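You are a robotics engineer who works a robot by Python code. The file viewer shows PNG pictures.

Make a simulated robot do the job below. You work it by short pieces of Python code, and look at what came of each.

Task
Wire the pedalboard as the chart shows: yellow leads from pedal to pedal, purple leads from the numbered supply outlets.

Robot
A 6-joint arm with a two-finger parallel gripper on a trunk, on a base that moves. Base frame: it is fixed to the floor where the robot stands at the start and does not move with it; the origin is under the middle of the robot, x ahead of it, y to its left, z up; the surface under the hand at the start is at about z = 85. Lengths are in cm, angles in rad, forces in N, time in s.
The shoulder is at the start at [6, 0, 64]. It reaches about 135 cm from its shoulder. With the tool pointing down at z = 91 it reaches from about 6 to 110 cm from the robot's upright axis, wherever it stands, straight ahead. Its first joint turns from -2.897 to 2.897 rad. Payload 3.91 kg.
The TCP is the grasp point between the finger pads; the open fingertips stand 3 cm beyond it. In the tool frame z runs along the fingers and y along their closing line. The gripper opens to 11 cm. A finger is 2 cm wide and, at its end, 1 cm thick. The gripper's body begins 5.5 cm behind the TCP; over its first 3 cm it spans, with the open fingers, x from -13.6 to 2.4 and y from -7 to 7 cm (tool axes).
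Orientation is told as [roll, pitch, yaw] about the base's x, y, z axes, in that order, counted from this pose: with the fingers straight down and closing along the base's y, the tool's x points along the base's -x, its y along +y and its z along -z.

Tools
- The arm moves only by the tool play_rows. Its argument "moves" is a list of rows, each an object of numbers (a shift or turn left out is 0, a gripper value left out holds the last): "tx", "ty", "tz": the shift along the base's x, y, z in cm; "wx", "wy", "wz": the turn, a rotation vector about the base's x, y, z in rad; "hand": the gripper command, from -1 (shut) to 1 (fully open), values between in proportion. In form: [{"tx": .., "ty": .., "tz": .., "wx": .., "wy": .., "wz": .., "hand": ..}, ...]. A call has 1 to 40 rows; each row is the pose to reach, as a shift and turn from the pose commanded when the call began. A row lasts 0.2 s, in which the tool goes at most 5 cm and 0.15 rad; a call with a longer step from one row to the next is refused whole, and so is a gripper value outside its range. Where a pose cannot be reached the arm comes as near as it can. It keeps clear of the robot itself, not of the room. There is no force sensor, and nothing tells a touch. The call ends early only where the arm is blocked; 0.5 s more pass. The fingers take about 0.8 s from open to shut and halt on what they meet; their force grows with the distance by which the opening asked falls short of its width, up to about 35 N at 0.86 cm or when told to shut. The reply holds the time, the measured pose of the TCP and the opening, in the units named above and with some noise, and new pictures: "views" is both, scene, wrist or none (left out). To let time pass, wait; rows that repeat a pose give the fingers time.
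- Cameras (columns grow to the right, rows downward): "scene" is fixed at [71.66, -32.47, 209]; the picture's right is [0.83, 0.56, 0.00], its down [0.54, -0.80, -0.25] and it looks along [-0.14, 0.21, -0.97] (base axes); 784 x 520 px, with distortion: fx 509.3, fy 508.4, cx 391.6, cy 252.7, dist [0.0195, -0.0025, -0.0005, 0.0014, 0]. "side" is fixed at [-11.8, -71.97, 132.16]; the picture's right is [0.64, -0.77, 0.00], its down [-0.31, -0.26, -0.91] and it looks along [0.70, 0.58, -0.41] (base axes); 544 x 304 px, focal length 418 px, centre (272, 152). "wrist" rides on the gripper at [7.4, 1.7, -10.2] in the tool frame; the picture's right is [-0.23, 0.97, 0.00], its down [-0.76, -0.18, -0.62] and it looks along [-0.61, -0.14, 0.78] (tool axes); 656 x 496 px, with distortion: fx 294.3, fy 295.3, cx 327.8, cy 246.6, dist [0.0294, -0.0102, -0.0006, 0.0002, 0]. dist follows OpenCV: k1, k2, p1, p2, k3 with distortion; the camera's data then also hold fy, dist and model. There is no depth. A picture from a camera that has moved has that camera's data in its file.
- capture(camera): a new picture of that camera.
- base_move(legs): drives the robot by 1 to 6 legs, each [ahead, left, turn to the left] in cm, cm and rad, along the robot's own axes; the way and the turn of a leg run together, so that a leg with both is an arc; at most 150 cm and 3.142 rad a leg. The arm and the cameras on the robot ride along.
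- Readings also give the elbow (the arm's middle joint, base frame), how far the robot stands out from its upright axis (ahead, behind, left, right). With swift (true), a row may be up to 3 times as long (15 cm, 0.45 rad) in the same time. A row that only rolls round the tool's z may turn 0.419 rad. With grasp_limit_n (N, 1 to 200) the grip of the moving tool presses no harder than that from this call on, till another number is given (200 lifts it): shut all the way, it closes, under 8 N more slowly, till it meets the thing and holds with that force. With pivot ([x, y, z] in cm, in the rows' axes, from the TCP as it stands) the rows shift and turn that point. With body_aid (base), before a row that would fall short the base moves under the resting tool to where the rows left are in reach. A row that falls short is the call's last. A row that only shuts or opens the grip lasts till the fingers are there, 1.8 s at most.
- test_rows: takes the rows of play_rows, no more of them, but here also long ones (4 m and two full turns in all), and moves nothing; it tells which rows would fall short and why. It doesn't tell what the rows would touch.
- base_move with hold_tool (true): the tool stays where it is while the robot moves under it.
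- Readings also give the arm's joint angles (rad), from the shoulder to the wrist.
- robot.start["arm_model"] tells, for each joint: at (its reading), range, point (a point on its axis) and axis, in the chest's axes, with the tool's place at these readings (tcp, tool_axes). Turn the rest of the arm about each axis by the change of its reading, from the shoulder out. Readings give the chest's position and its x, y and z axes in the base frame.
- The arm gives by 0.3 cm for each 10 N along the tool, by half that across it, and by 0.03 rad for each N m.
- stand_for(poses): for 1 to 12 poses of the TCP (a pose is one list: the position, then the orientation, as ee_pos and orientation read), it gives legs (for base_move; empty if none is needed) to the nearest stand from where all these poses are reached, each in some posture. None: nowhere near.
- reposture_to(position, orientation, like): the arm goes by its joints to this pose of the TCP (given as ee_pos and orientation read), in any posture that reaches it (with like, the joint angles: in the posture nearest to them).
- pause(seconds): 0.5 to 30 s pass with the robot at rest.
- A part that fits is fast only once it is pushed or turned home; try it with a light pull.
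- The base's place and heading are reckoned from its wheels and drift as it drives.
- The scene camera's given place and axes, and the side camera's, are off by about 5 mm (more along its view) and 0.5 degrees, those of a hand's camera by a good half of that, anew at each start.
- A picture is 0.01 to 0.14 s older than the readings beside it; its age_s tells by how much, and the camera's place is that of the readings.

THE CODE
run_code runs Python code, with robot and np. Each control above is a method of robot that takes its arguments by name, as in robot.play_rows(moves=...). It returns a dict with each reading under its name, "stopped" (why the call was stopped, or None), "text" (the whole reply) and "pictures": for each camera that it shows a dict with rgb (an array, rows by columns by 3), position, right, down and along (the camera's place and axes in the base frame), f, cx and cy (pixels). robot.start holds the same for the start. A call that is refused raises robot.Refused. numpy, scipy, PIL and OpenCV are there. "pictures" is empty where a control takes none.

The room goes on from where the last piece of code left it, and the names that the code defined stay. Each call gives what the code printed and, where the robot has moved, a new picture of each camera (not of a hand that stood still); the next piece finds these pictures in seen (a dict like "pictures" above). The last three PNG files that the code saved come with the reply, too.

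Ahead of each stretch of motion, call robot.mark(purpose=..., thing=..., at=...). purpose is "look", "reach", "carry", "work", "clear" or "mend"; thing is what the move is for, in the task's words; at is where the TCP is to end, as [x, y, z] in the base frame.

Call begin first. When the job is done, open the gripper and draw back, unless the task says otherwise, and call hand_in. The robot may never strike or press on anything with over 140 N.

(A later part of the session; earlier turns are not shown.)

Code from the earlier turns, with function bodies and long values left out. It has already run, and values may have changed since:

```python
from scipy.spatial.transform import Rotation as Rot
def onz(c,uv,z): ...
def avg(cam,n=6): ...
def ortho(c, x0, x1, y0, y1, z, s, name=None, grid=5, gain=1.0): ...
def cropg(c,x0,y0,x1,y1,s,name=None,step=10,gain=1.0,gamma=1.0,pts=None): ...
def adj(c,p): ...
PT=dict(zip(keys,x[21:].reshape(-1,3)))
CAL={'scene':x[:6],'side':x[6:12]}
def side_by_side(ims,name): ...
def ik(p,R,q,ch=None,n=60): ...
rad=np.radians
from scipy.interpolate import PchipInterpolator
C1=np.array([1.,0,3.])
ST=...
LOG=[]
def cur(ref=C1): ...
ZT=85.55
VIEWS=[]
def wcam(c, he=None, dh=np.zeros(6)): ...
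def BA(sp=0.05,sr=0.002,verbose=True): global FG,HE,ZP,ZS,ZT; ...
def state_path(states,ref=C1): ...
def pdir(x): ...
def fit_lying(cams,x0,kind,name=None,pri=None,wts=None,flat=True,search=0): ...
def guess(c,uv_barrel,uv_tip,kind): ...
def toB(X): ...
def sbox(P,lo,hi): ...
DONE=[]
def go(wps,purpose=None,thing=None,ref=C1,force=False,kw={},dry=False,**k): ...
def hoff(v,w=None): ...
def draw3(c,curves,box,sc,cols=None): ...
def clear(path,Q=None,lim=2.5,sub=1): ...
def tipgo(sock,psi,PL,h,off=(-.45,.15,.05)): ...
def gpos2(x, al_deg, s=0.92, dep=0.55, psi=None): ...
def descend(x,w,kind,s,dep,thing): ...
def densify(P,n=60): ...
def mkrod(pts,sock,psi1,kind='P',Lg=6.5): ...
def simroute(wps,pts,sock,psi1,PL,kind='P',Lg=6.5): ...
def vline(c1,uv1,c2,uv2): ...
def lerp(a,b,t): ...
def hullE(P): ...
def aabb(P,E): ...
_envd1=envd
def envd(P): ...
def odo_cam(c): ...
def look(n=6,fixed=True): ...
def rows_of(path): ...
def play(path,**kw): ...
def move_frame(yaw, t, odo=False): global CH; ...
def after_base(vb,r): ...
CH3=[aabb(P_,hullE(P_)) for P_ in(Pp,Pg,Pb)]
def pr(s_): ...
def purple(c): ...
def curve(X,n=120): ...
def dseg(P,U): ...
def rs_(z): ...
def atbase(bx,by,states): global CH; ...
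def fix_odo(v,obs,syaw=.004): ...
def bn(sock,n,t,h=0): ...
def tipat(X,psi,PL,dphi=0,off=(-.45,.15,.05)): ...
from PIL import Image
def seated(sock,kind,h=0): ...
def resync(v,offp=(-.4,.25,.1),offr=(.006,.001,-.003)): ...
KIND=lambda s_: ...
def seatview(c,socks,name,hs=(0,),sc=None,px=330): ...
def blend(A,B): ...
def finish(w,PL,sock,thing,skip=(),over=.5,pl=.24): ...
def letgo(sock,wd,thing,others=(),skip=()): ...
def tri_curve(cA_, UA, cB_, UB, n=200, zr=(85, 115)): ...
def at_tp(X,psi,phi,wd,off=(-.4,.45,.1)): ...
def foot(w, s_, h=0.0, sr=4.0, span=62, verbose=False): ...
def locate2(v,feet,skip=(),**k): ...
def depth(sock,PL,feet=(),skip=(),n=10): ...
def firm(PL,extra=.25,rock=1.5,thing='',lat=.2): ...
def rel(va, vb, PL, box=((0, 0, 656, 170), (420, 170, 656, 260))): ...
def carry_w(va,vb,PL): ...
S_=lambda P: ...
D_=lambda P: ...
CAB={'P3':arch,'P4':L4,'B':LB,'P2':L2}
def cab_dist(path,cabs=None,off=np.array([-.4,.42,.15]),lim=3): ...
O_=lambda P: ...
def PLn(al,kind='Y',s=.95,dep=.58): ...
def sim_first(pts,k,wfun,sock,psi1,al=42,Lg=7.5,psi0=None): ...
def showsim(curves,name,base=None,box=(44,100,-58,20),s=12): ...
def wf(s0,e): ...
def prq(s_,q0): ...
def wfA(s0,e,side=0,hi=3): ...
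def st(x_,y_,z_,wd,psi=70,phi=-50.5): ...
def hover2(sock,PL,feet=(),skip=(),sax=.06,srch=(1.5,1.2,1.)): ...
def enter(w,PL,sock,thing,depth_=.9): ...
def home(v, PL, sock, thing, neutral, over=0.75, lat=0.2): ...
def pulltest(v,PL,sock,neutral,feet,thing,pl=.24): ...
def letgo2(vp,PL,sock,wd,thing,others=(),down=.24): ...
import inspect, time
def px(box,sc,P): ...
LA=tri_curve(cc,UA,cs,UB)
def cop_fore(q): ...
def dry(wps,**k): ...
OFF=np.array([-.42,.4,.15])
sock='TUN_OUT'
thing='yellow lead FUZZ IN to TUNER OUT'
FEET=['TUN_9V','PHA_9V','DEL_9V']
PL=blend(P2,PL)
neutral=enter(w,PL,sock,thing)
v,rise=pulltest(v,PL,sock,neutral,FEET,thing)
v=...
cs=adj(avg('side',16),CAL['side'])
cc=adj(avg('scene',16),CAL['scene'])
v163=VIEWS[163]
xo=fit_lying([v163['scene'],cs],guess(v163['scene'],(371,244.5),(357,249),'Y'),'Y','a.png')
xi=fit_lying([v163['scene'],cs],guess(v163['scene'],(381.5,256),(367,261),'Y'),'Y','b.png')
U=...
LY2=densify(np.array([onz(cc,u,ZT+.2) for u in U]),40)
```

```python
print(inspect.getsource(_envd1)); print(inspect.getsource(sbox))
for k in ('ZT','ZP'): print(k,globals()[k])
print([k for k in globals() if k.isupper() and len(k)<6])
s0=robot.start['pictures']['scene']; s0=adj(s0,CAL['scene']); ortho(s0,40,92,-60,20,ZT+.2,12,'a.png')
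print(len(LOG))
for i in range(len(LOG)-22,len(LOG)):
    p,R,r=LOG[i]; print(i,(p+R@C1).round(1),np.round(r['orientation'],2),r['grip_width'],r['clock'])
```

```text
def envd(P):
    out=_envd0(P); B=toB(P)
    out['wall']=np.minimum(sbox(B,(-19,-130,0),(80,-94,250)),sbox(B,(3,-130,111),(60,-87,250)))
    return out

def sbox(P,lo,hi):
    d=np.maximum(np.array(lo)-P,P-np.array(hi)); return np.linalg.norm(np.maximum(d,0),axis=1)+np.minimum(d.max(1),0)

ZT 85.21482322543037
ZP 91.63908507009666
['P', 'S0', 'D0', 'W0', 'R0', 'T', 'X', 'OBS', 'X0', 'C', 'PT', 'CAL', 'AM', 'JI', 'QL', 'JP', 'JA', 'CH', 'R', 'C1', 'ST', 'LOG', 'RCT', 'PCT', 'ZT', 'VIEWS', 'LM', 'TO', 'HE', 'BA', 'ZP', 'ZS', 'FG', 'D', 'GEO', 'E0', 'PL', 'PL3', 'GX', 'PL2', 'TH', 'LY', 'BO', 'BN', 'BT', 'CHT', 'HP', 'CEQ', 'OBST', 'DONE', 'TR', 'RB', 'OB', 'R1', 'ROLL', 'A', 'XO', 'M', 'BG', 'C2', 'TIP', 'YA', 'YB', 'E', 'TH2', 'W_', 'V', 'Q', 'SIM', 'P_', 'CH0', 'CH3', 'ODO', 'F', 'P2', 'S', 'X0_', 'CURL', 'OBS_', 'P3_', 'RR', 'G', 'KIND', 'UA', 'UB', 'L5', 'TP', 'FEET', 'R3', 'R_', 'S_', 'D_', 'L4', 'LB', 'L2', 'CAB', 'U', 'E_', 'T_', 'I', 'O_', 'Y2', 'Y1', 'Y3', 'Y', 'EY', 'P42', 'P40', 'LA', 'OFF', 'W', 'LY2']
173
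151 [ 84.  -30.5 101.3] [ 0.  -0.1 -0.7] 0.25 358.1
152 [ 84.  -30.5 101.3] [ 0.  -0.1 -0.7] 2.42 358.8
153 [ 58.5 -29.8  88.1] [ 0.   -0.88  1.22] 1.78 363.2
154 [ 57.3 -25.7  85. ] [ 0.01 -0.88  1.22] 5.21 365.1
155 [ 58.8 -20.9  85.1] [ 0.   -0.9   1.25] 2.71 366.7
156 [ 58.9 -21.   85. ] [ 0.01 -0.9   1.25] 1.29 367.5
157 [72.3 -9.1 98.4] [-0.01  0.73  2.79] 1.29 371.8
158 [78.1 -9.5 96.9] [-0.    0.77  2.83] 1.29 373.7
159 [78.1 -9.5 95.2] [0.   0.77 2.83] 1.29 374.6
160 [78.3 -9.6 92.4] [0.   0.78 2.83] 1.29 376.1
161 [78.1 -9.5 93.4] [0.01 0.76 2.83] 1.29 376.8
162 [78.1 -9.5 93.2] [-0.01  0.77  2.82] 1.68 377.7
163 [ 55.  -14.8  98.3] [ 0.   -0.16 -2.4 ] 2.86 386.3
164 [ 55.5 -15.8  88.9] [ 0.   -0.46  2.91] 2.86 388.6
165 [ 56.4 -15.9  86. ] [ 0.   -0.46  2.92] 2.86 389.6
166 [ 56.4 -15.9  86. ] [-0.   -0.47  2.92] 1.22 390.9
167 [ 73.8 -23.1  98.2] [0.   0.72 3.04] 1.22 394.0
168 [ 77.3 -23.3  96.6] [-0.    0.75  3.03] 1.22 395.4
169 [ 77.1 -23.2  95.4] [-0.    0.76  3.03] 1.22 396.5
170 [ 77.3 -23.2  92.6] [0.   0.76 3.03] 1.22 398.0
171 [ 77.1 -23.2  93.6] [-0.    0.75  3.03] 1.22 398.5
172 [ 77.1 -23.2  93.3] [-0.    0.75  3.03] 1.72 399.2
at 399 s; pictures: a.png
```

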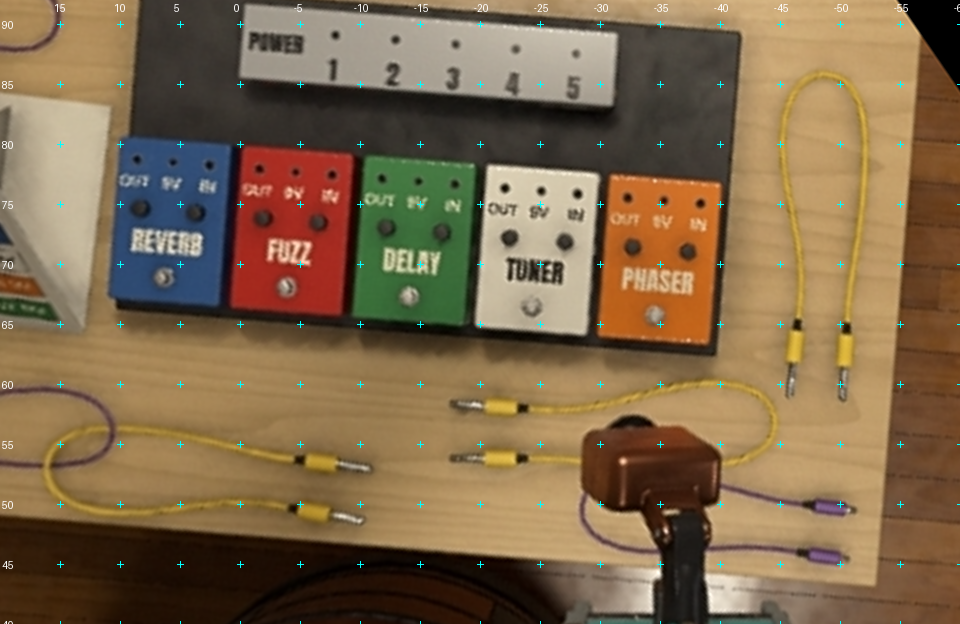

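```python
from scipy.interpolate import CubicSpline
NS=22
def rest_angles():
    half=np.array([(0,2.05),(3,2.15),(6,2.5),(10,3.1),(13.5,3.5),(16.5,3.4),(19,2.6),(20.4,1.2),(20.7,0)])
    Pp=np.r_[half,half[-2::-1]*[1,-1]]; t=np.r_[0,np.cumsum(np.linalg.norm(np.diff(Pp,axis=0),axis=1))]
    X_=CubicSpline(t,Pp)(np.linspace(0,t[-1],400)); X_=densify(X_,NS+1); d=np.diff(X_,axis=0); an=np.unwrap(np.arctan2(d[:,1],d[:,0]))
    return np.diff(np.r_[0,an,-np.pi]),np.linalg.norm(d,axis=1).mean()   # turns right, seen from above
RA,SL=rest_angles(); print(SL*NS,RA.round(2))
def rod_fk(x0,R0_,Q):
    Rs=[];R=R0_
    for q in Q: R=R@q; Rs.append(R)
    Rs=np.array(Rs); Xn=np.r_[[x0],x0+np.cumsum(Rs[:-1,:,0]*SL,0)]
    Pts=np.r_[Xn[1:],Xn[-1]+np.outer([.95,3.5,6.25],Rs[-1][:,0])]
    return Xn,Rs,Pts
RAD=np.r_[np.full(NS,.22),.665,.665,.32]; OWN=np.r_[np.arange(NS),NS,NS,NS]
def rod_sdf(P,hand=None,extra=()):
    B=toB(P); ds=[sbox(B,*b) for b in SBOX]
    ds.append(np.min([(P@E_[:,:3].T+E_[:,3]).max(1) for E_ in CH3],0))
    for s_ in extra:
        if isinstance(s_,str):
            d=P-PT[s_]; d[:,2]-=np.clip(d[:,2],0,4.5); ds.append(np.linalg.norm(d,axis=1)-.45)
        else: ds.append(np.linalg.norm(P[:,None]-s_[None],axis=2).min(1)-.9)
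    if hand is not None:
        T_=(P-hand[0])@hand[1]; dh=np.min([sbox(T_,(-4.8,-7.3,-11),(2.4,7.3,-5.5)),sbox(T_,(-13.6,-3.5,-15),(-3,4.5,-5.5)),sbox(T_,(5.5,.3,-13),(9.5,3.2,-9.8)),sbox(T_,(-4,-4,-26),(4,4,-11)),sbox(T_,(-1,-2,-5.5),(.6,2,1))],0); dh[:1]=9; ds.append(dh)
    return np.min(ds,0)
def rod_solve(x0,R0_,Q,Q0,par,Pprev=None,Nprev=None,hand=None,extra=(),it=60,end=None):
    wl,mp,gj,mu=par; K=np.array([gj,1,1])/SL; Wt=np.r_[np.full(NS,wl*SL),mp*.3,mp*.55,mp*.15]; kc=.3; eps=.05
    mask=(OWN[:,None]>=np.arange(NS+1)[None]).astype(float)
    def en(Q,full=False):
        Xn,Rs,Pp=rod_fk(x0,R0_,Q); th=Rot.from_matrix(np.einsum('nji,njk->nik',Q0,Q)).as_rotvec(); d=rod_sdf(Pp,hand,extra)-RAD; pen=np.minimum(d,0)
        E=.5*(K*th*th).sum()+Wt@Pp[:,2]+.5*kc*(pen**2).sum()
        if Pprev is not None: sl=Pp-Pprev; sn=np.sqrt((sl**2).sum(1)+eps**2); E+=mu*Nprev@sn
        if end is not None: de=Pp[-3:]-end; E+=.5*kc*(de**2).sum()
        if not full: return E
        G=np.zeros_like(Pp); G[:,2]=Wt; H=np.zeros((len(Pp),3,3)); a=pen<0
        if a.any():
            n=np.stack([(rod_sdf(Pp+e*.02,hand,extra)-rod_sdf(Pp-e*.02,hand,extra))/.04 for e in np.eye(3)],1); G+=kc*pen[:,None]*n; H+=kc*a[:,None,None]*n[:,:,None]*n[:,None]
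        if Pprev is not None: G+=mu*Nprev[:,None]*sl/sn[:,None]; H+=(mu*Nprev/sn)[:,None,None]*np.eye(3)
        if end is not None: G[-3:]+=kc*de; H[-3:]+=kc*np.eye(3)
        r=Pp[:,None]-Xn[None]; J=np.cross(Rs.transpose(0,2,1)[None],r[:,:,None,:])*mask[:,:,None,None]; J=J.reshape(len(Pp),-1,3)
        g=np.einsum('pkc,pc->k',J,G)+(K*th+.5*np.cross(K*th,th)).ravel(); Hs=np.einsum('pkc,pcd,pld->kl',J,H,J,optimize=True)+np.diag(np.tile(K,NS+1))
        return E,g,Hs,Pp,-kc*pen
    for i in range(it):
        E,g,Hs,Pp,Nn=en(Q,True); st=-np.linalg.solve(Hs,g); st*=min(1,.06/np.abs(st).max())
        for k in range(9):
            Qn=Q@Rot.from_rotvec(st.reshape(-1,3)).as_matrix()
            if en(Qn)<E: break
            st*=.4
        else: break
        Q=Qn
        if np.abs(st).max()<1e-4: break
    E,g,Hs,Pp,Nn=en(Q,True); return Q,Pp,Nn
```

```text
44.84408738299524 [ 0.02  0.07  0.04  0.02  0.   -0.02 -0.06 -0.11 -0.18 -0.35 -0.6  -0.78 -0.6  -0.35 -0.18 -0.11 -0.06 -0.02  0.    0.02  0.04  0.07  0.02]
at 399 s; pictures: none, as the robot has not moved
```

```python
SBOX=[((-30.6,-97,ZT-6),(25.5,39.6,ZT)),((-12.3,-24.7,80),(14.4,24.7,86.95)),((-11.2,-23.9,80),(1.8,23.9,ZP)),((7.05,-14.9,80),(13,14.9,ZP))]
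def rod_root(p,R,PLx):
    a=R@PLx['a']; y=R[:,1]; x=-a; z=np.cross(x,-y); z/=np.linalg.norm(z); y2=np.cross(z,x)
    return p+R@PLx['E']-a*.9,np.c_[x,y2,z]
def rod_sim(path,PLx,side,par,Q=None,target=None,extra=(),sub=1,it=25,usehand=True):
    Q0=Rot.from_rotvec(np.outer(RA*side,[0,0,1.])).as_matrix(); Q=Q0.copy() if Q is None else Q; out=[]; Pp=Nn=None
    for i,(p,R,s) in enumerate(path):
        x0,Rr=rod_root(p,R,PLx)
        if i==0:
            Q,Pp,Nn=rod_solve(x0,Rr,Q,Q0,par,end=target,it=80)
            Q,Pp,Nn=rod_solve(x0,Rr,Q,Q0,par,Pp,np.r_[np.full(NS,par[0]*SL),par[1]*.4,par[1]*.6,0],it=30)
        else:
            # keep the cable where it was and turn only the first joint as a start
            Q=Q.copy(); Q[0]=Rr.T@Rprev@Q[0] if False else Q[0]
            for k in range(2): Q,Pn,Nn=rod_solve(x0,Rr,Q,Q0,par,Pp,np.minimum(Nn,par[1]*1.5),hand=(p,R) if usehand else None,extra=extra,it=it)
            Pp=Pn
        Rprev=Rr; out.append(np.r_[[x0],Pp])
    return out,Q
def fine(states,step=1.,ang=4.):
    Wp=np.array(states,float); seg=np.maximum(np.linalg.norm(np.diff(Wp[:,:3],axis=0),axis=1)/step,np.hypot(np.diff(Wp[:,3]),np.diff(Wp[:,4]))/ang); t=np.r_[0,np.cumsum(seg)]
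    return state_path(PchipInterpolator(t,Wp)(np.linspace(0,t[-1],int(t[-1])+2)))
def plugpts(x): return x[:3]+np.outer([-1.3,1.25,4.0],pdir(x))
def endinfo(Xr):
    a=Xr[-1]-Xr[-3]; a/=np.linalg.norm(a); return np.r_[(Xr[-3]+Xr[-2])/2,np.degrees(np.arctan2(a[1],a[0])),np.degrees(np.arcsin(a[2]))].round(1)
SA=[[58.5,-20.6,85.2,71.6,-51.6,0],[58.6,-20.3,88.5,75,-45,0],[62,-15,96,115,-5,0],[68,-10,100,150,30,0],[72,-8.7,98.5,160,42,0],[77.7,-9.1,97,162,44,0],[77.7,-9.1,93.4,162,44,0]]
pa=fine(SA); print(len(pa)); t0=time.time(); RES={}
for par in ((4e-5,1.5e-3,.75,.6),(1e-4,3e-3,.75,.6),(2e-4,6e-3,.75,.6)):
    o,Q_=rod_sim(pa,PLn(44,s=.85),1,par); RES[par]=o; Xr=o[-1]
    print(par,endinfo(Xr),'top %.1f'%Xr[:,2].max(),'rms %.2f'%np.sqrt(np.mean(np.linalg.norm(Xr[:-3,None]-densify(LA,200)[None],axis=2).min(1)**2)),time.time()-t0)
```

```text
45
(4e-05, 0.0015, 0.75, 0.6) [  72.1  -13.5   95.6 -165.8  -65.9] top 116.0 rms 9.45 1.4320166110992432
(0.0001, 0.003, 0.75, 0.6) [  71.3  -13.    95.3 -179.   -57.3] top 115.4 rms 8.97 3.8216946125030518
(0.0002, 0.006, 0.75, 0.6) [ 64.3 -16.   89.3 170.1 -71. ] top 112.4 rms 6.92 7.660879135131836
at 399 s; pictures: none, as the robot has not moved
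```

```python
t0=time.time()
for par in ((2e-4,1.2e-2,.75,.6),(4e-4,6e-3,.75,.6),(4e-4,1.2e-2,.75,.6),(4e-4,2.4e-2,.75,.6),(8e-4,1.2e-2,.75,.6),(8e-4,2.4e-2,.75,.6),(4e-4,1.2e-2,.35,.6),(4e-4,1.2e-2,.75,1.)):
    o,Q_=rod_sim(pa,PLn(44,s=.85),1,par); RES[par]=o; Xr=o[-1]
    print(par,endinfo(Xr),'top %.1f'%Xr[:,2].max(),'rms %.2f'%np.sqrt(np.mean(np.linalg.norm(Xr[:-3,None]-densify(LA,200)[None],axis=2).min(1)**2)),round(time.time()-t0))
```

```text
(0.0002, 0.012, 0.75, 0.6) [ 58.4 -15.5  88.  166.5 -39.2] top 108.2 rms 4.51 4
(0.0004, 0.006, 0.75, 0.6) [ 59.  -14.1  87.5 149.2 -30. ] top 103.6 rms 1.36 8
(0.0004, 0.012, 0.75, 0.6) [ 56.6 -15.5  87.1 157.5 -23.3] top 103.0 rms 0.79 12
(0.0004, 0.024, 0.75, 0.6) [ 56.7 -16.4  86.6 153.5 -17.2] top 102.6 rms 1.06 16
(0.0008, 0.012, 0.75, 0.6) [ 54.1 -13.1  86.2 151.1 -10.3] top 100.7 rms 1.88 21
(0.0008, 0.024, 0.75, 0.6) [ 55.3 -16.   86.2 150.6 -11.2] top 100.7 rms 1.77 26
(0.0004, 0.012, 0.35, 0.6) [ 56.3 -15.6  87.1 158.2 -23.3] top 102.8 rms 0.94 30
(0.0004, 0.012, 0.75, 1.0) [ 56.6 -16.   87.  156.3 -22.5] top 102.8 rms 0.73 34
at 399 s; pictures: none, as the robot has not moved
```

```python
PAR=(4.3e-4,1.4e-2,.75,.8)
def gst(x,al=43,s=.85): 
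    g=gpos2(x,al,s=s); return np.r_[g,x[3] if x[3]<0 else x[3]-360,al-90-x[4],0]
PLs=PLn(44,s=.85); Z=(0,0,0)
def fin(sock,psi): return [tipat(bn(sock,-8.5,0,4.5),psi,PLs,-10,off=Z),tipat(bn(sock,-3.,0,2.2),psi,PLs,-1,off=Z),tipat(bn(sock,0,0,.6),psi,PLs,0,off=Z),tipat(bn(sock,0,0,-2.95),psi,PLs,0,off=Z)]
def showrod(outs,name,idx=None):
    ims=[]
    for o in outs:
        ii=idx or np.linspace(0,len(o)-1,6).astype(int)
        ims.append([draw3(v163['scene'],[o[i] for i in ii],(290,170,560,480),2),draw3(v163['side'],[o[i] for i in ii],(170,30,480,240),3)])
    Wd=sum(i.width for i in ims[0]); Hh=max(i.height for i in ims[0]); I=Image.new('RGB',(Wd,Hh*len(ims)))
    for j,r_ in enumerate(ims): I.paste(r_[0],(0,j*Hh)); I.paste(r_[1],(r_[0].width,j*Hh))
    I.save(name)
xo0=xo.copy(); xo0[4]=0; xi0=xi.copy(); xi0[4]=0
g=gst(xo0,44); S1_=[g,np.r_[g[:3]+[.3,.3,3.5],g[3]-3,-40,0],np.r_[58,-3,96,-155,0,0]]+fin('REV_IN',-178)
g=gst(xi0,44); S2_=[g,np.r_[g[:3]+[.3,.0,3.5],g[3]-3,-40,0],np.r_[60,-10,96,-155,0,0]]+fin('DEL_OUT',-180)
EX=[n for n in DONE if n[0]!='S']
o1,Q1=rod_sim(fine(S1_),PLs,1,PAR,target=plugpts(xi0),extra=EX); print([endinfo(x_) for x_ in o1[::6]+o1[-1:]])
o2,Q2=rod_sim(fine(S2_),PLs,-1,PAR,target=plugpts(xo0),extra=EX); print([endinfo(x_) for x_ in o2[::6]+o2[-1:]])
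showrod([o1,o2],'a.png')
```

```text
[array([  52.5,   -9. ,   85.8, -125.7,    0.4]), array([  52.5,   -9.1,   85.9, -123.8,    0.1]), array([  52.5,   -9. ,   85.9, -122.9,   -1.6]), array([  52.8,   -9. ,   85.9, -130.2,   -3.7]), array([  54.9,   -7.1,   86. , -133. ,   -6.7]), array([  57.9,   -3.7,   86. , -130. ,   -6.7]), array([  58. ,   -3.5,   86. , -128.1,   -6.7]), array([  58.1,   -3.5,   86. , -129.6,   -7.3]), array([  58.1,   -3.5,   86. , -129.4,   -7.3])]
[array([  48.5,   -7.8,   85.9, -123.8,    0.4]), array([  48.5,   -7.8,   85.9, -121. ,    0.2]), array([  48.6,   -7.9,   85.9, -132. ,   -0.5]), array([  48.8,   -8.3,   86.1, -148.3,  -12.5]), array([  50.5,   -8. ,   86.4, -158.4,  -13.5]), array([  51.7,   -7.8,   86.9, -158.8,  -20.1]), array([  52.1,   -8.1,   86.3, -164.6,  -12.2]), array([  52.3,   -8.1,   86.2, -164.3,   -9.9])]
at 399 s; pictures: a.png
```

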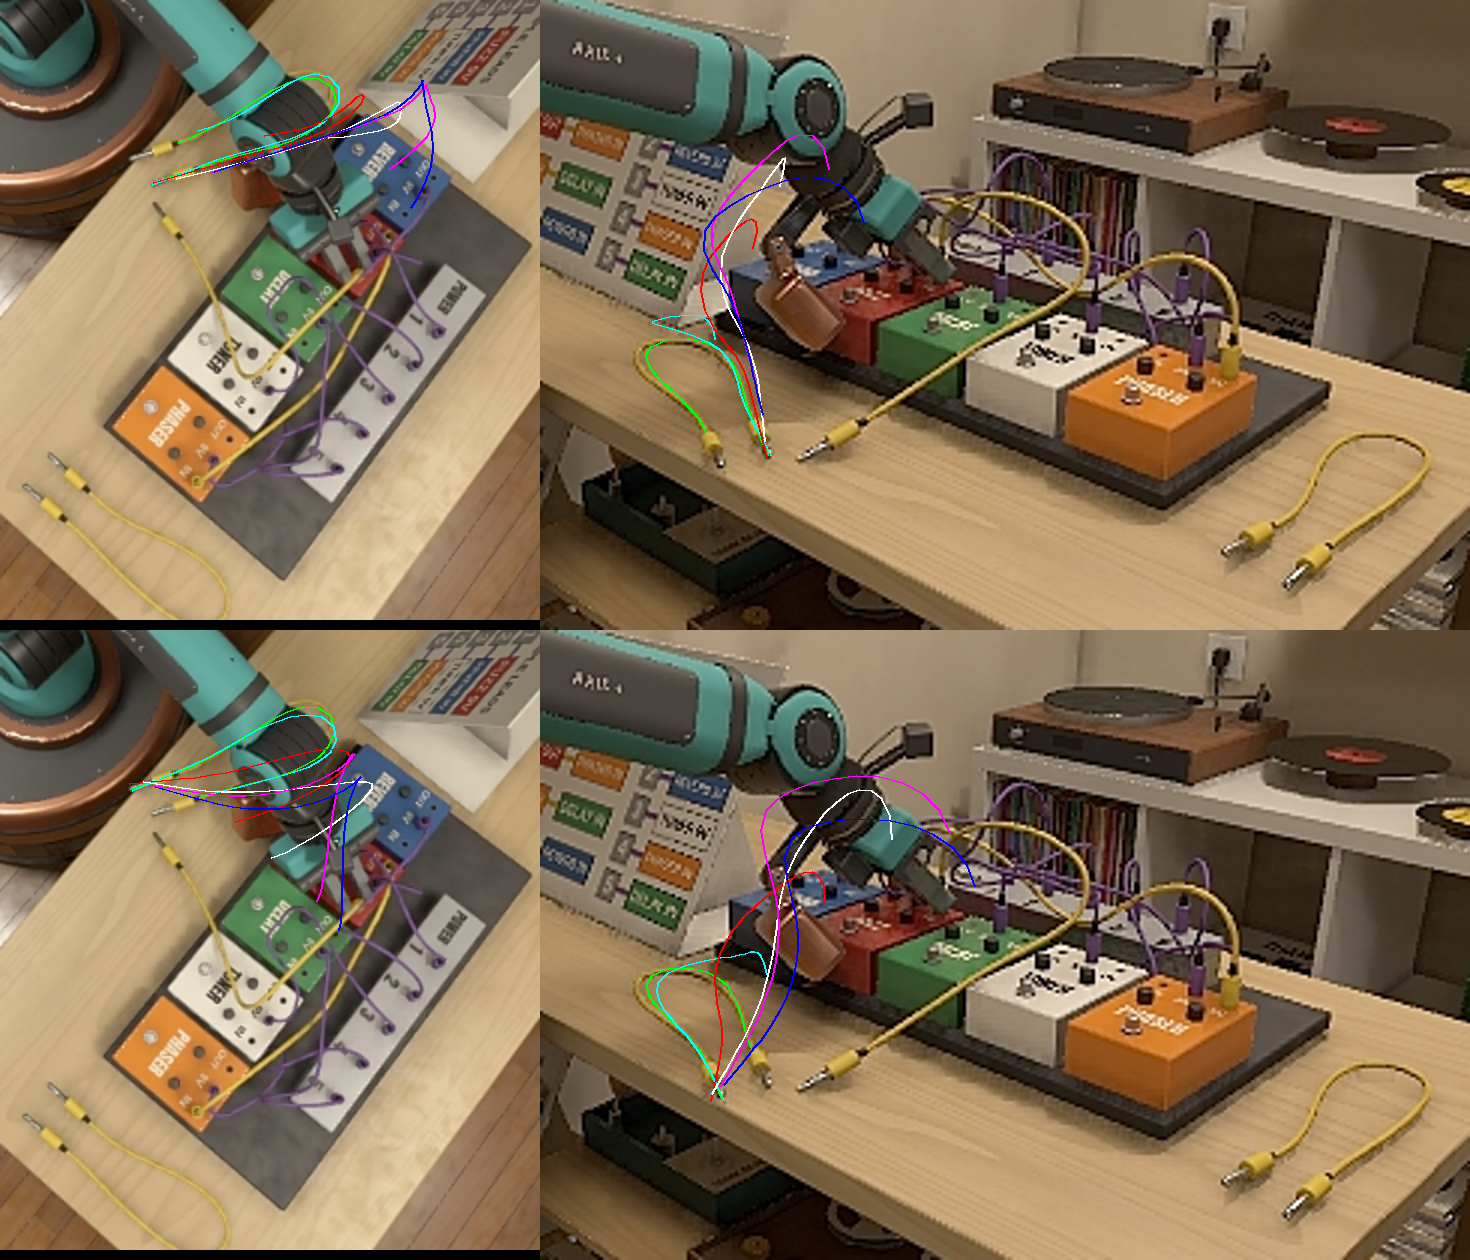

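```python
Q0n=[.3,0,1.95,0,1.66,2.0]
def relax(o,Q_,path,PLx,side,extra):
    Q0=Rot.from_rotvec(np.outer(RA*side,[0,0,1.])).as_matrix(); x0,Rr=rod_root(*path[-1][:2],PLx); Pp=o[-1][1:]; Nn=np.r_[np.zeros(NS),0,PAR[1]*.5,PAR[1]*.5]
    for k in range(6): Q_,Pp,Nn=rod_solve(x0,Rr,Q_,Q0,PAR,Pp,np.minimum(Nn,PAR[1]*1.5),extra=extra,it=30)
    return np.r_[[x0],Pp],Q_
def gcheck(x,als=(43,47)):
    for al in als:
        s_=gst(np.array(x,float),al); s_[5]=3.; path=state_path([s_]); q,e=ik(path[0][0],path[0][1],[.3,0,1.95,0,1.66,np.clip(-rad(s_[3]+20),-2.9,2.9)],n=300)
        print('  al',al,s_.round(1),'q',q.round(2),'cf %.1f'%cop_fore(q),{k_:v_[0] for k_,v_ in clear(path,[q],lim=2.).items()})
print('inner'); gcheck(np.r_[xi[:4],4]); print('outer'); gcheck(np.r_[xo[:4],4])
g=gst(xi0,44)
for mid in ([60,-10,96,-155,0],[58,-10,100,-160,5],[57,-11,103,-170,15],[60,-12,106,-175,25]):
    S2_=[g,np.r_[g[:3]+[.3,.0,3.5],g[3]-3,-40,0],np.r_[mid,0]]+fin('DEL_OUT',-180); pa=fine(S2_)
    o2,Q2=rod_sim(pa,PLs,-1,PAR,target=plugpts(xo0),extra=EX); Xr,Qr=relax(o2,Q2,pa,PLs,-1,EX); print(mid,endinfo(o2[-1]),endinfo(Xr),'top',Xr[:,2].max().round(1)); gcheck(endinfo(Xr))
pa=fine(S1_); Xr1,Qr1=relax(o1,Q1,pa,PLs,1,EX); print('opt1',endinfo(Xr1)); gcheck(endinfo(Xr1))
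for sk in ('DEL_OUT','REV_IN'):
  for psi_,al in ((-180,44),(-186,44),(-174,44),(-184,49)):
    s_=tipgo(sk,psi_,PLn(al,s=.82),-2.95,off=Z); s_[5]=1.7; prq(s_,[.4,0,1.95,0,.6,2.7])
```

```text
inner
  al 43 [  52.8   -8.6   85.3 -126.3  -51.     3. ] q [-0.04 -0.09  2.17 -0.66  1.68  2.38] cf 5.2 {'body-pedals': 1.4, 'cam-board': 0.8, 'cam-pedals': 1.4, 'finger-table': 0.1, 'wrist-chart': 1.4}
  al 47 [  52.8   -8.6   85.3 -126.3  -47.     3. ] q [-0.02 -0.11  2.16 -0.63  1.64  2.35] cf 5.4 {'body-pedals': 2.0, 'cam-board': 2.0, 'cam-pedals': 1.5, 'finger-table': 0.1}
outer
  al 43 [  48.7   -7.5   85.3 -124.3  -51.     3. ] q [-0.07 -0.17  2.24 -0.66  1.69  2.37] cf 5.2 {'finger-table': 0.1}
  al 47 [  48.7   -7.5   85.3 -124.3  -47.     3. ] q [-0.05 -0.19  2.23 -0.63  1.65  2.35] cf 5.4 {'finger-table': 0.1}
[60, -10, 96, -155, 0] [  52.3   -8.1   86.2 -164.3   -9.9] [  52.4   -8.1   86.1 -163.6   -9.2] top 100.9
  al 43 [  53.    -7.9   85.6 -163.6  -37.8    3. ] q [ 0.15 -0.06  2.06 -0.27  1.75  2.74] cf 4.4 {'cam-pedals': -0.6, 'cam-knobs': -0.6, 'finger-table': 0.4}
  al 47 [  53.    -7.9   85.6 -163.6  -33.8    3. ] q [ 0.16 -0.08  2.07 -0.25  1.7   2.73] cf 4.8 {'cam-pedals': 0.3, 'cam-knobs': -0.5, 'finger-table': 0.4}
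[58, -10, 100, -160, 5] [  51.6   -8.2   86.2 -164.5   -9.9] [  51.8   -8.2   86.1 -164.1   -9. ] top 100.8
  al 43 [  52.4   -8.    85.6 -164.1  -38.     3. ] q [ 0.16 -0.06  2.07 -0.27  1.75  2.74] cf 4.4 {'cam-pedals': -0.5, 'cam-knobs': -0.7, 'finger-table': 0.4}
  al 47 [  52.4   -8.    85.6 -164.1  -34.     3. ] q [ 0.17 -0.09  2.08 -0.25  1.7   2.73] cf 4.8 {'cam-pedals': 0.4, 'cam-knobs': -0.2, 'finger-table': 0.4}
[57, -11, 103, -170, 15] [  51.9   -8.    86.2 -164.9   -9.9] [  52.1   -8.    86.1 -164.3   -9.1] top 100.9
  al 43 [  52.7   -7.8   85.6 -164.3  -37.9    3. ] q [ 0.15 -0.06  2.06 -0.26  1.75  2.74] cf 4.4 {'cam-pedals': -0.5, 'cam-knobs': -0.7, 'finger-table': 0.4}
  al 47 [  52.7   -7.8   85.6 -164.3  -33.9    3. ] q [ 0.16 -0.09  2.07 -0.24  1.7   2.73] cf 4.8 {'cam-pedals': 0.3, 'cam-knobs': -0.5, 'finger-table': 0.4}
[60, -12, 106, -175, 25] [  49.9   -8.1   86.2 -166.3  -18.4] [  49.9   -8.1   86.2 -167.1  -16.1] top 100.7
  al 43 [  50.5   -8.    85.8 -167.1  -30.9    3. ] q [ 0.19 -0.14  2.11 -0.21  1.67  2.75] cf 4.9 {'cam-pedals': 2.0, 'cam-knobs': 1.9, 'finger-table': 0.6}
  al 47 [  50.5   -8.    85.8 -167.1  -26.9    3. ] q [ 0.2  -0.17  2.12 -0.19  1.62  2.74] cf 5.3 {'finger-table': 0.6}
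opt1 [  58.2   -3.3   86.  -128.    -6.9]
  al 43 [  58.5   -2.9   85.5 -128.   -40.1    3. ] q [-0.09 -0.04  2.05 -0.49  1.64  2.41] cf 5.3 {'body-pedals': 0.2, 'body-knobs': 1.6, 'cam-pedals': -1.3, 'cam-knobs': 0.6, 'finger-table': 0.3, 'wrist-chart': -0.3, 'fore-chart': 1.1}
  al 47 [  58.5   -2.9   85.5 -128.   -36.1    3. ] q [-0.07 -0.06  2.05 -0.46  1.59  2.39] cf 5.5 {'body-pedals': 0.7, 'body-knobs': 1.4, 'cam-pedals': -0.4, 'cam-knobs': 0.3, 'finger-table': 0.3, 'wrist-chart': 0.8}
[  77.4  -12.9   93.5 -180.    44.     1.7] q [ 0.34 -0.14  2.04  0.47  0.55  2.47] marg 0.52 err 0.0 {'copper-pedals': 1.5, 'finger-pedals': 0.5, 'finger-knobs': 1.0, 'finger-plugs': 0.3} {'P2-fing': (1.2, 0), 'A-copper': (0.4, 0), 'A-fing': (1.9, 0), 'P5-body': (0.4, 0), 'P5-fing': (-0.9, 0)}
[  77.4  -13.    93.5 -186.    44.     1.7] q [ 0.31 -0.15  2.05  0.31  0.5   2.71] marg 0.29 err 0.0 {'copper-pedals': 1.7, 'finger-pedals': 0.5, 'finger-knobs': 0.9, 'finger-plugs': 0.3} {'P2-fing': (1.4, 0), 'A-copper': (1.8, 0), 'A-fing': (1.7, 0), 'P5-body': (0.8, 0), 'P5-fing': (-0.7, 0)}
[  77.4  -12.9   93.5 -174.    44.     1.7] q [ 0.38 -0.13  2.03  0.6   0.62  2.27] marg 0.53 err 0.0 {'copper-pedals': 1.0, 'finger-pedals': 0.5, 'finger-knobs': 1.2, 'finger-plugs': -0.0} {'P2-fing': (1.0, 0), 'A-copper': (-0.2, 0), 'P5-body': (-0.0, 0), 'P5-copper': (2.0, 0), 'P5-fing': (-0.9, 0)}
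[  77.4  -13.    93.5 -184.    49.     1.7] q [ 0.33 -0.16  2.09  0.51  0.42  2.49] marg 0.47 err 0.0 {'copper-pedals': 1.5, 'finger-pedals': 0.4, 'finger-knobs': 0.8, 'finger-plugs': 0.3} {'P2-fing': (1.4, 0), 'A-copper': (1.0, 0), 'A-fing': (1.9, 0), 'P5-body': (0.5, 0), 'P5-fing': (-0.5, 0)}
[  78.5    0.8   93.5 -180.    44.     1.7] q [ 0.06 -0.17  2.07  0.11  0.47  2.99] marg 0.01 err 0.0 {'copper-pedals': 1.5, 'finger-pedals': 0.5, 'finger-knobs': 0.9, 'finger-plugs': 0.3} {'P3-fing': (1.3, 0)}
[  78.5    0.7   93.5 -186.    44.     1.7] q [ 0.03 -0.17  2.07 -0.11  0.47  3.29] marg -0.28 err 0.0 {'copper-pedals': 1.7, 'finger-pedals': 0.5, 'finger-knobs': 1.0, 'finger-plugs': 0.3} {'P3-fing': (1.1, 0)}
[  78.5    0.8   93.5 -174.    44.     1.7] q [ 0.1  -0.17  2.07  0.31  0.5   2.72] marg 0.28 err 0.0 {'copper-pedals': 1.0, 'copper-knobs': 2.0, 'finger-pedals': 0.5, 'finger-knobs': 0.8, 'finger-plugs': 0.3} {'P3-fing': (1.5, 0), 'P4-body': (1.7, 0)}
[  78.5    0.7   93.5 -184.    49.     1.7] q [ 0.04 -0.19  2.12 -0.05  0.36  3.21] marg -0.20 err 0.0 {'copper-pedals': 1.5, 'finger-pedals': 0.4, 'finger-knobs': 0.8, 'finger-plugs': 0.3} {'P3-fing': (1.3, 0)}
at 399 s; pictures: none, as the robot has not moved
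```

```python
CAB.pop('A')
c=cur(); zt=ST['R'][:,2]
gI=gpos2(np.r_[xi[:4],3],45,s=.82,dep=.58)-OFF
W=[np.r_[c[:3]-zt*3.5,-186,c[4],1.7],
   np.r_[66.5,-20.5,99.5,-176,22,2.2],
   np.r_[57,-13.5,96,-145,-18,2.8],
   np.r_[gI+[-.3,-.4,2.8],-126,-49,2.8]]
path=dry(W,wmax=.14)
print(np.array([s for p,R,s in path]).round(1))
```

```text
rows 17 ikerr 0.01 margin [2.328 1.301 0.437 2.203 0.313 0.521] qend [-0.012 -0.115  2.129 -0.659  1.694  2.318]
{'finger-pedals': (1.5, 0), 'finger-knobs': (1.4, 0), 'finger-plugs': (-0.2, 0), 'cam-pedals': (1.3, 15)}
cop-fore 5.2 {'P5-body': (2.1, 0), 'P5-fing': (0.2, 0)}
[[  76.1  -23.1   94.6 -186.    43.     1.7]
 [  73.8  -22.8   96.5 -185.8   42.5    1.7]
 [  70.7  -22.    98.2 -183.    36.2    1.9]
 [  68.5  -21.3   99.1 -179.7   29.1    2. ]
 [  66.6  -20.5   99.5 -176.1   22.2    2.2]
 [  64.6  -19.5   99.4 -171.9   15.6    2.3]
 [  62.9  -18.5   99.1 -167.2    9.4    2.5]
 [  61.4  -17.3   98.6 -162.3    3.4    2.6]
 [  60.   -16.2   98.  -157.2   -2.5    2.7]
 [  58.7  -15.1   97.2 -152.2   -8.5    2.7]
 [  57.6  -14.    96.4 -147.4  -14.6    2.8]
 [  56.5  -13.1   95.5 -143.   -21.     2.8]
 [  55.5  -12.1   94.2 -138.7  -27.6    2.8]
 [  54.6  -11.2   92.5 -134.6  -34.2    2.8]
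 [  53.8  -10.4   90.6 -130.6  -40.9    2.8]
 [  53.2   -9.7   88.8 -127.5  -46.3    2.8]
 [  52.9   -9.4   88.  -126.   -49.     2.8]]
at 399 s; pictures: none, as the robot has not moved
```

```python
thing='inner plug of the yellow lead for DELAY OUT'
go(W,'reach',thing,wmax=.14)
v=look(10); w=wcam(v['wrist']); print('hoff',hoff(v,w))
x=fit_lying([w,v['side']],xi,'Y','a.png')
cropg(v['scene'],400,250,530,400,6,'b.png',gamma=.75,step=10)
cropg(v['side'],250,30,420,170,7,'c.png',gamma=.75,step=10)
```

```text
rows 17 ikerr 0.01 margin [2.328 1.301 0.437 2.203 0.313 0.521] qend [-0.012 -0.115  2.129 -0.659  1.694  2.318]
{'finger-pedals': (1.5, 0), 'finger-knobs': (1.4, 0), 'finger-plugs': (-0.2, 0), 'cam-pedals': (1.3, 15)}
t 403.1 ee-cmd [-0.557  0.387  0.072] dR [-0.005  0.001  0.001] grip 2.72 q [-0.021 -0.129  2.14  -0.66   1.703  2.325]
view 173 camTCP-cmd [-0.55   0.311  0.266] dR [-0.005  0.003 -0.001]
hoff [-0.559  0.299  0.276]
plug [  52.407   -8.986   85.897 -126.355   -2.165]
at 403 s; pictures: scene, wrist, side, a.png, b.png, c.png
```

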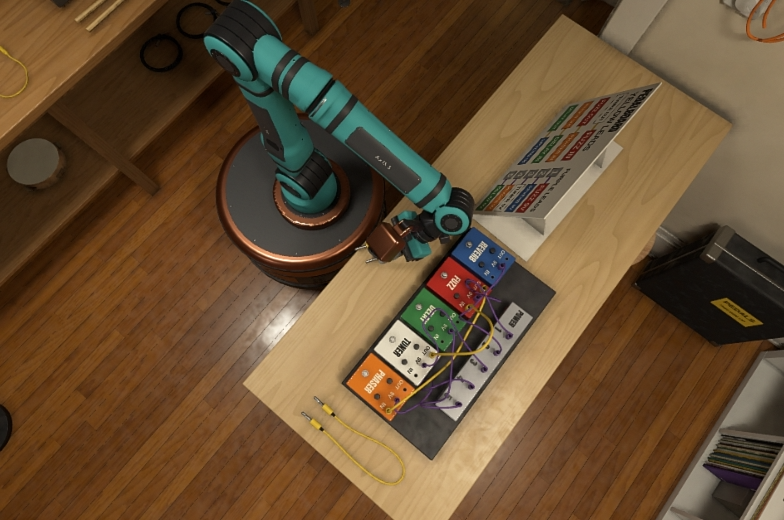

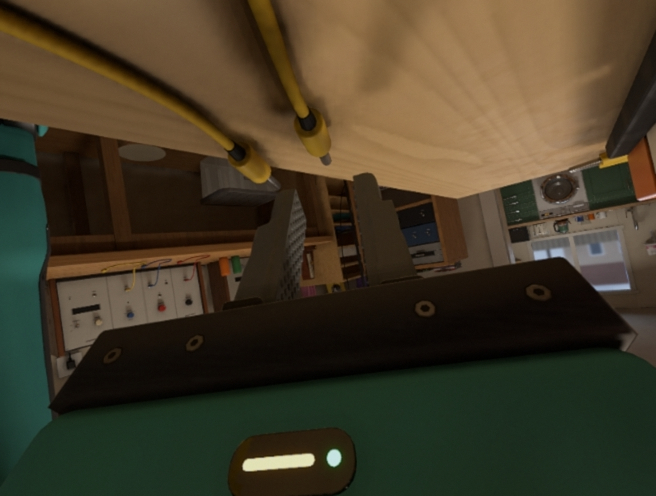

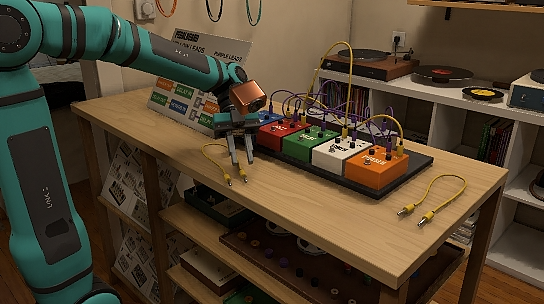

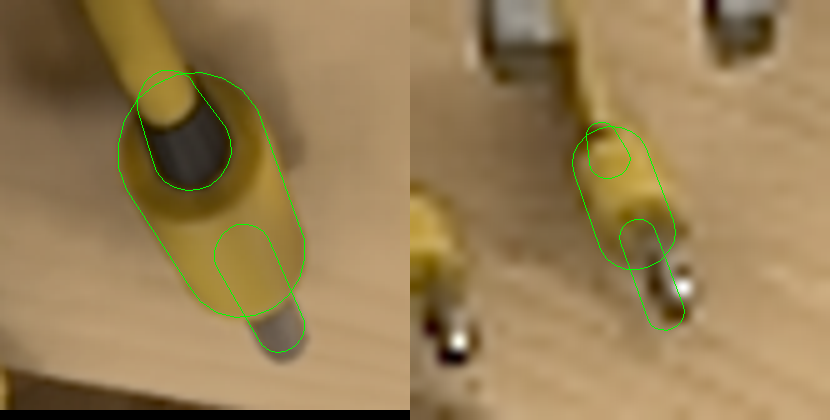

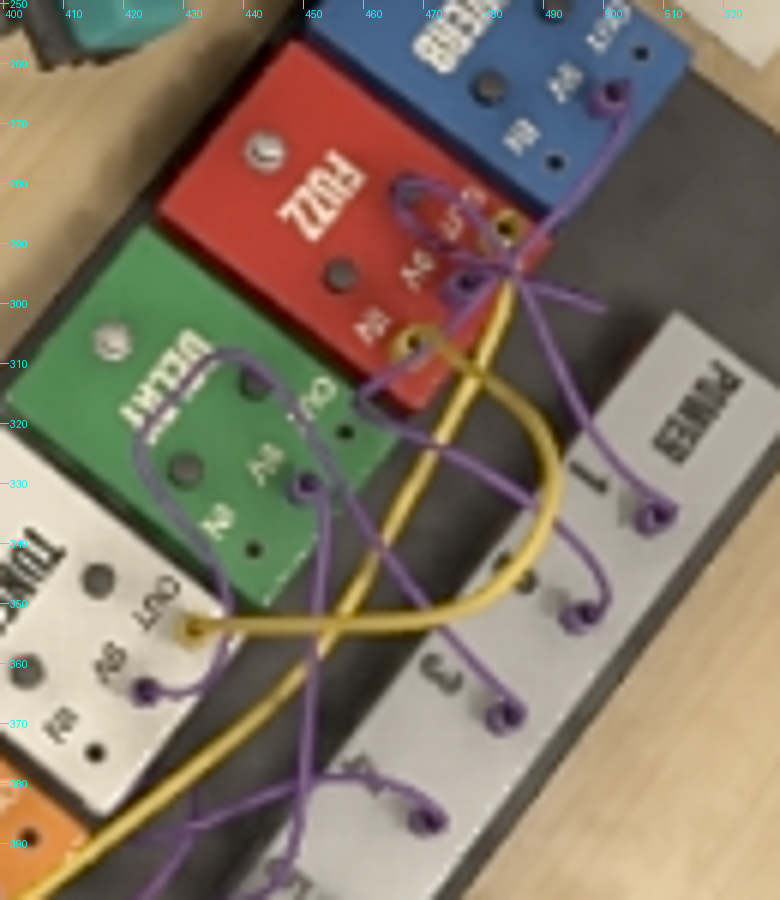

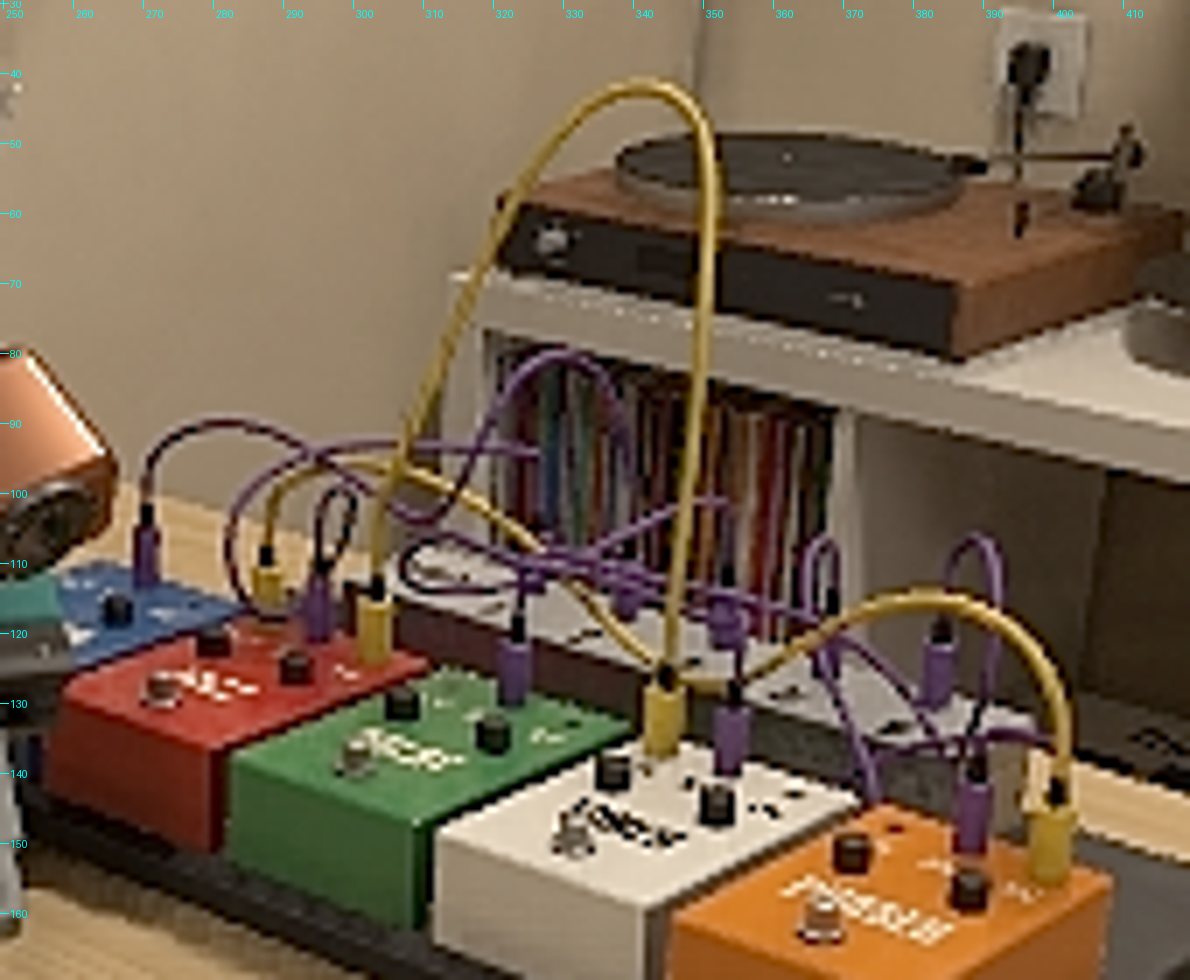

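```python
cs=adj(avg('side',16),CAL['side']); cc=adj(avg('scene',16),CAL['scene'])
b1,b2=(400,250),(250,30)
LA=tri_curve(cc,px(b1,6,[(415,342),(440,342),(480,368),(525,410),(550,470),(545,525),(510,585),(460,615),(380,625),(280,626),(195,627)]),cs,px(b2,7,[(378,585),(385,505),(425,395),(480,270),(545,160),(605,100),(650,88),(695,115),(712,190),(702,340),(686,520),(668,670)]))
L3=tri_curve(cc,px(b1,6,[(615,95),(625,130),(580,200),(520,262),(440,335),(375,385),(360,402),(385,425),(470,468),(555,520),(600,570),(605,600),(585,615)]),cs,px(b2,7,[(147,510),(155,465),(185,432),(230,422),(285,440),(350,485),(410,520),(440,512),(470,460),(505,390),(545,355),(585,358),(620,410),(632,480),(630,560)]))
L5=tri_curve(cc,px(b1,6,[(145,690),(185,693),(218,665),(230,615),(220,570),(185,525),(150,480),(140,445),(165,405),(205,362),(235,352),(275,375),(305,415),(345,500),(420,610),(500,710)]),cs,px(b2,7,[(737,690),(738,650),(715,610),(660,588),(590,577),(530,582),(460,592),(415,585),(402,565),(420,542),(460,535),(520,552),(570,555),(620,530),(680,503),(715,500),(730,530),(728,580)]))
print(LA[::3].round(1)); print(L3[::2].round(1)); print(L5[::2].round(1))
CAB.update(A=LA,P3=L3,P5=L5)
w168=wcam(VIEWS[167]['wrist'])
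side_by_side([draw3(cs,[LA,L3,L5],(250,30,420,170),4),draw3(w168,[L3,L5],(0,0,420,330),2)],'a.png')
```

```text
[[ 77.2  -9.   95.2]
 [ 77.6  -9.3  98.5]
 [ 78.2  -9.9 101.8]
 [ 79.2 -10.7 105. ]
 [ 80.3 -11.6 108.1]
 [ 81.4 -12.9 111.1]
 [ 82.3 -15.  113.5]
 [ 82.5 -18.2 113.4]
 [ 80.9 -20.2 111.2]
 [ 79.4 -21.2 108.3]
 [ 78.1 -21.8 105.2]
 [ 76.9 -22.5 102.1]
 [ 76.1 -22.9  98.8]
 [ 76.  -22.7  95.4]]
[[ 78.2   3.3  95.4]
 [ 78.1   2.6  97.3]
 [ 78.7   1.5  98.8]
 [ 79.2  -0.5  99.3]
 [ 78.9  -2.5  99.2]
 [ 78.6  -4.5  98.9]
 [ 78.1  -6.5  98.3]
 [ 77.6  -8.4  97.9]
 [ 77.  -10.4  97.8]
 [ 76.5 -12.2  98.7]
 [ 76.5 -13.3 100.4]
 [ 77.2 -13.7 102.3]
 [ 78.8 -13.8 103.6]
 [ 80.8 -13.6 103.9]
 [ 82.8 -13.4 103.5]
 [ 84.7 -13.4 102.9]
 [ 86.2 -13.5 101.5]
 [ 87.1 -13.8  99.6]
 [ 87.6 -13.9  97.6]
 [ 87.7 -14.   95.5]]
[[ 76.  -25.5  95.1]
 [ 77.1 -24.7  96.2]
 [ 77.2 -23.2  97.2]
 [ 76.4 -21.6  97.7]
 [ 75.  -20.6  98.2]
 [ 73.2 -20.1  98.5]
 [ 71.5 -19.4  98.7]
 [ 70.6 -18.   98.3]
 [ 70.6 -16.2  97.9]
 [ 71.2 -14.5  98. ]
 [ 72.8 -13.8  98.4]
 [ 74.5 -14.2  98.5]
 [ 76.1 -15.   98. ]
 [ 77.7 -15.8  97.4]
 [ 79.3 -16.6  97.2]
 [ 80.9 -17.3  97.8]
 [ 82.5 -18.   98.3]
 [ 84.3 -18.6  98.4]
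 [ 85.9 -19.   97.7]
 [ 86.7 -18.9  96.1]]
at 403 s; pictures: a.png
```

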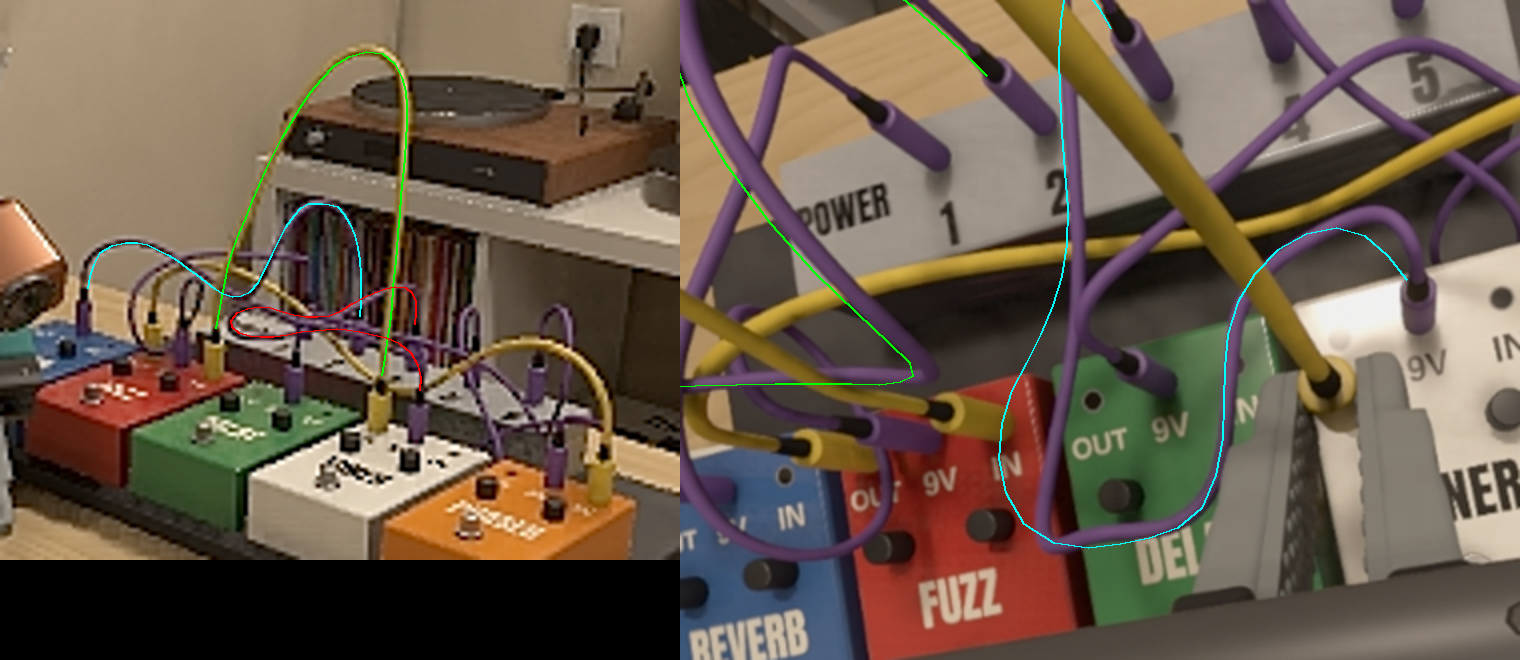

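```python
x[4]=0
v,im=descend(x,w,'Y',.82,.58,thing)
w=wcam(v['wrist']); p,R=w['hand']; print('corner',p+R@C1)
side_by_side([im,cropg(v['wrist'],220,100,440,290,3,gamma=.6,step=20)],'a.png')
```

```text
d [ 0.359  0.543 -2.923]
rows 3 ikerr 0.01 margin [2.839 1.357 0.405 2.205 0.323 0.64 ] qend [-0.023 -0.089  2.161 -0.65   1.654  2.362]
{'body-pedals': (1.1, 2), 'cam-pedals': (1.0, 2), 'finger-table': (-0.2, 2), 'body-knobs': (2.0, 2), 'cam-board': (1.1, 2), 'wrist-chart': (1.5, 2), 'cam-table': (2.3, 2)}
t 404.3 ee-cmd [-0.366  0.263  0.216] dR [-0.003  0.001  0.001] grip 2.72 q [-0.031 -0.105  2.169 -0.648  1.663  2.365]
view 174 camTCP-cmd [-0.491  0.321  0.293] dR [-0.003  0.004 -0.001]
corner [52.777 -8.544 85.343]
at 404 s; pictures: scene, wrist, side, a.png
```

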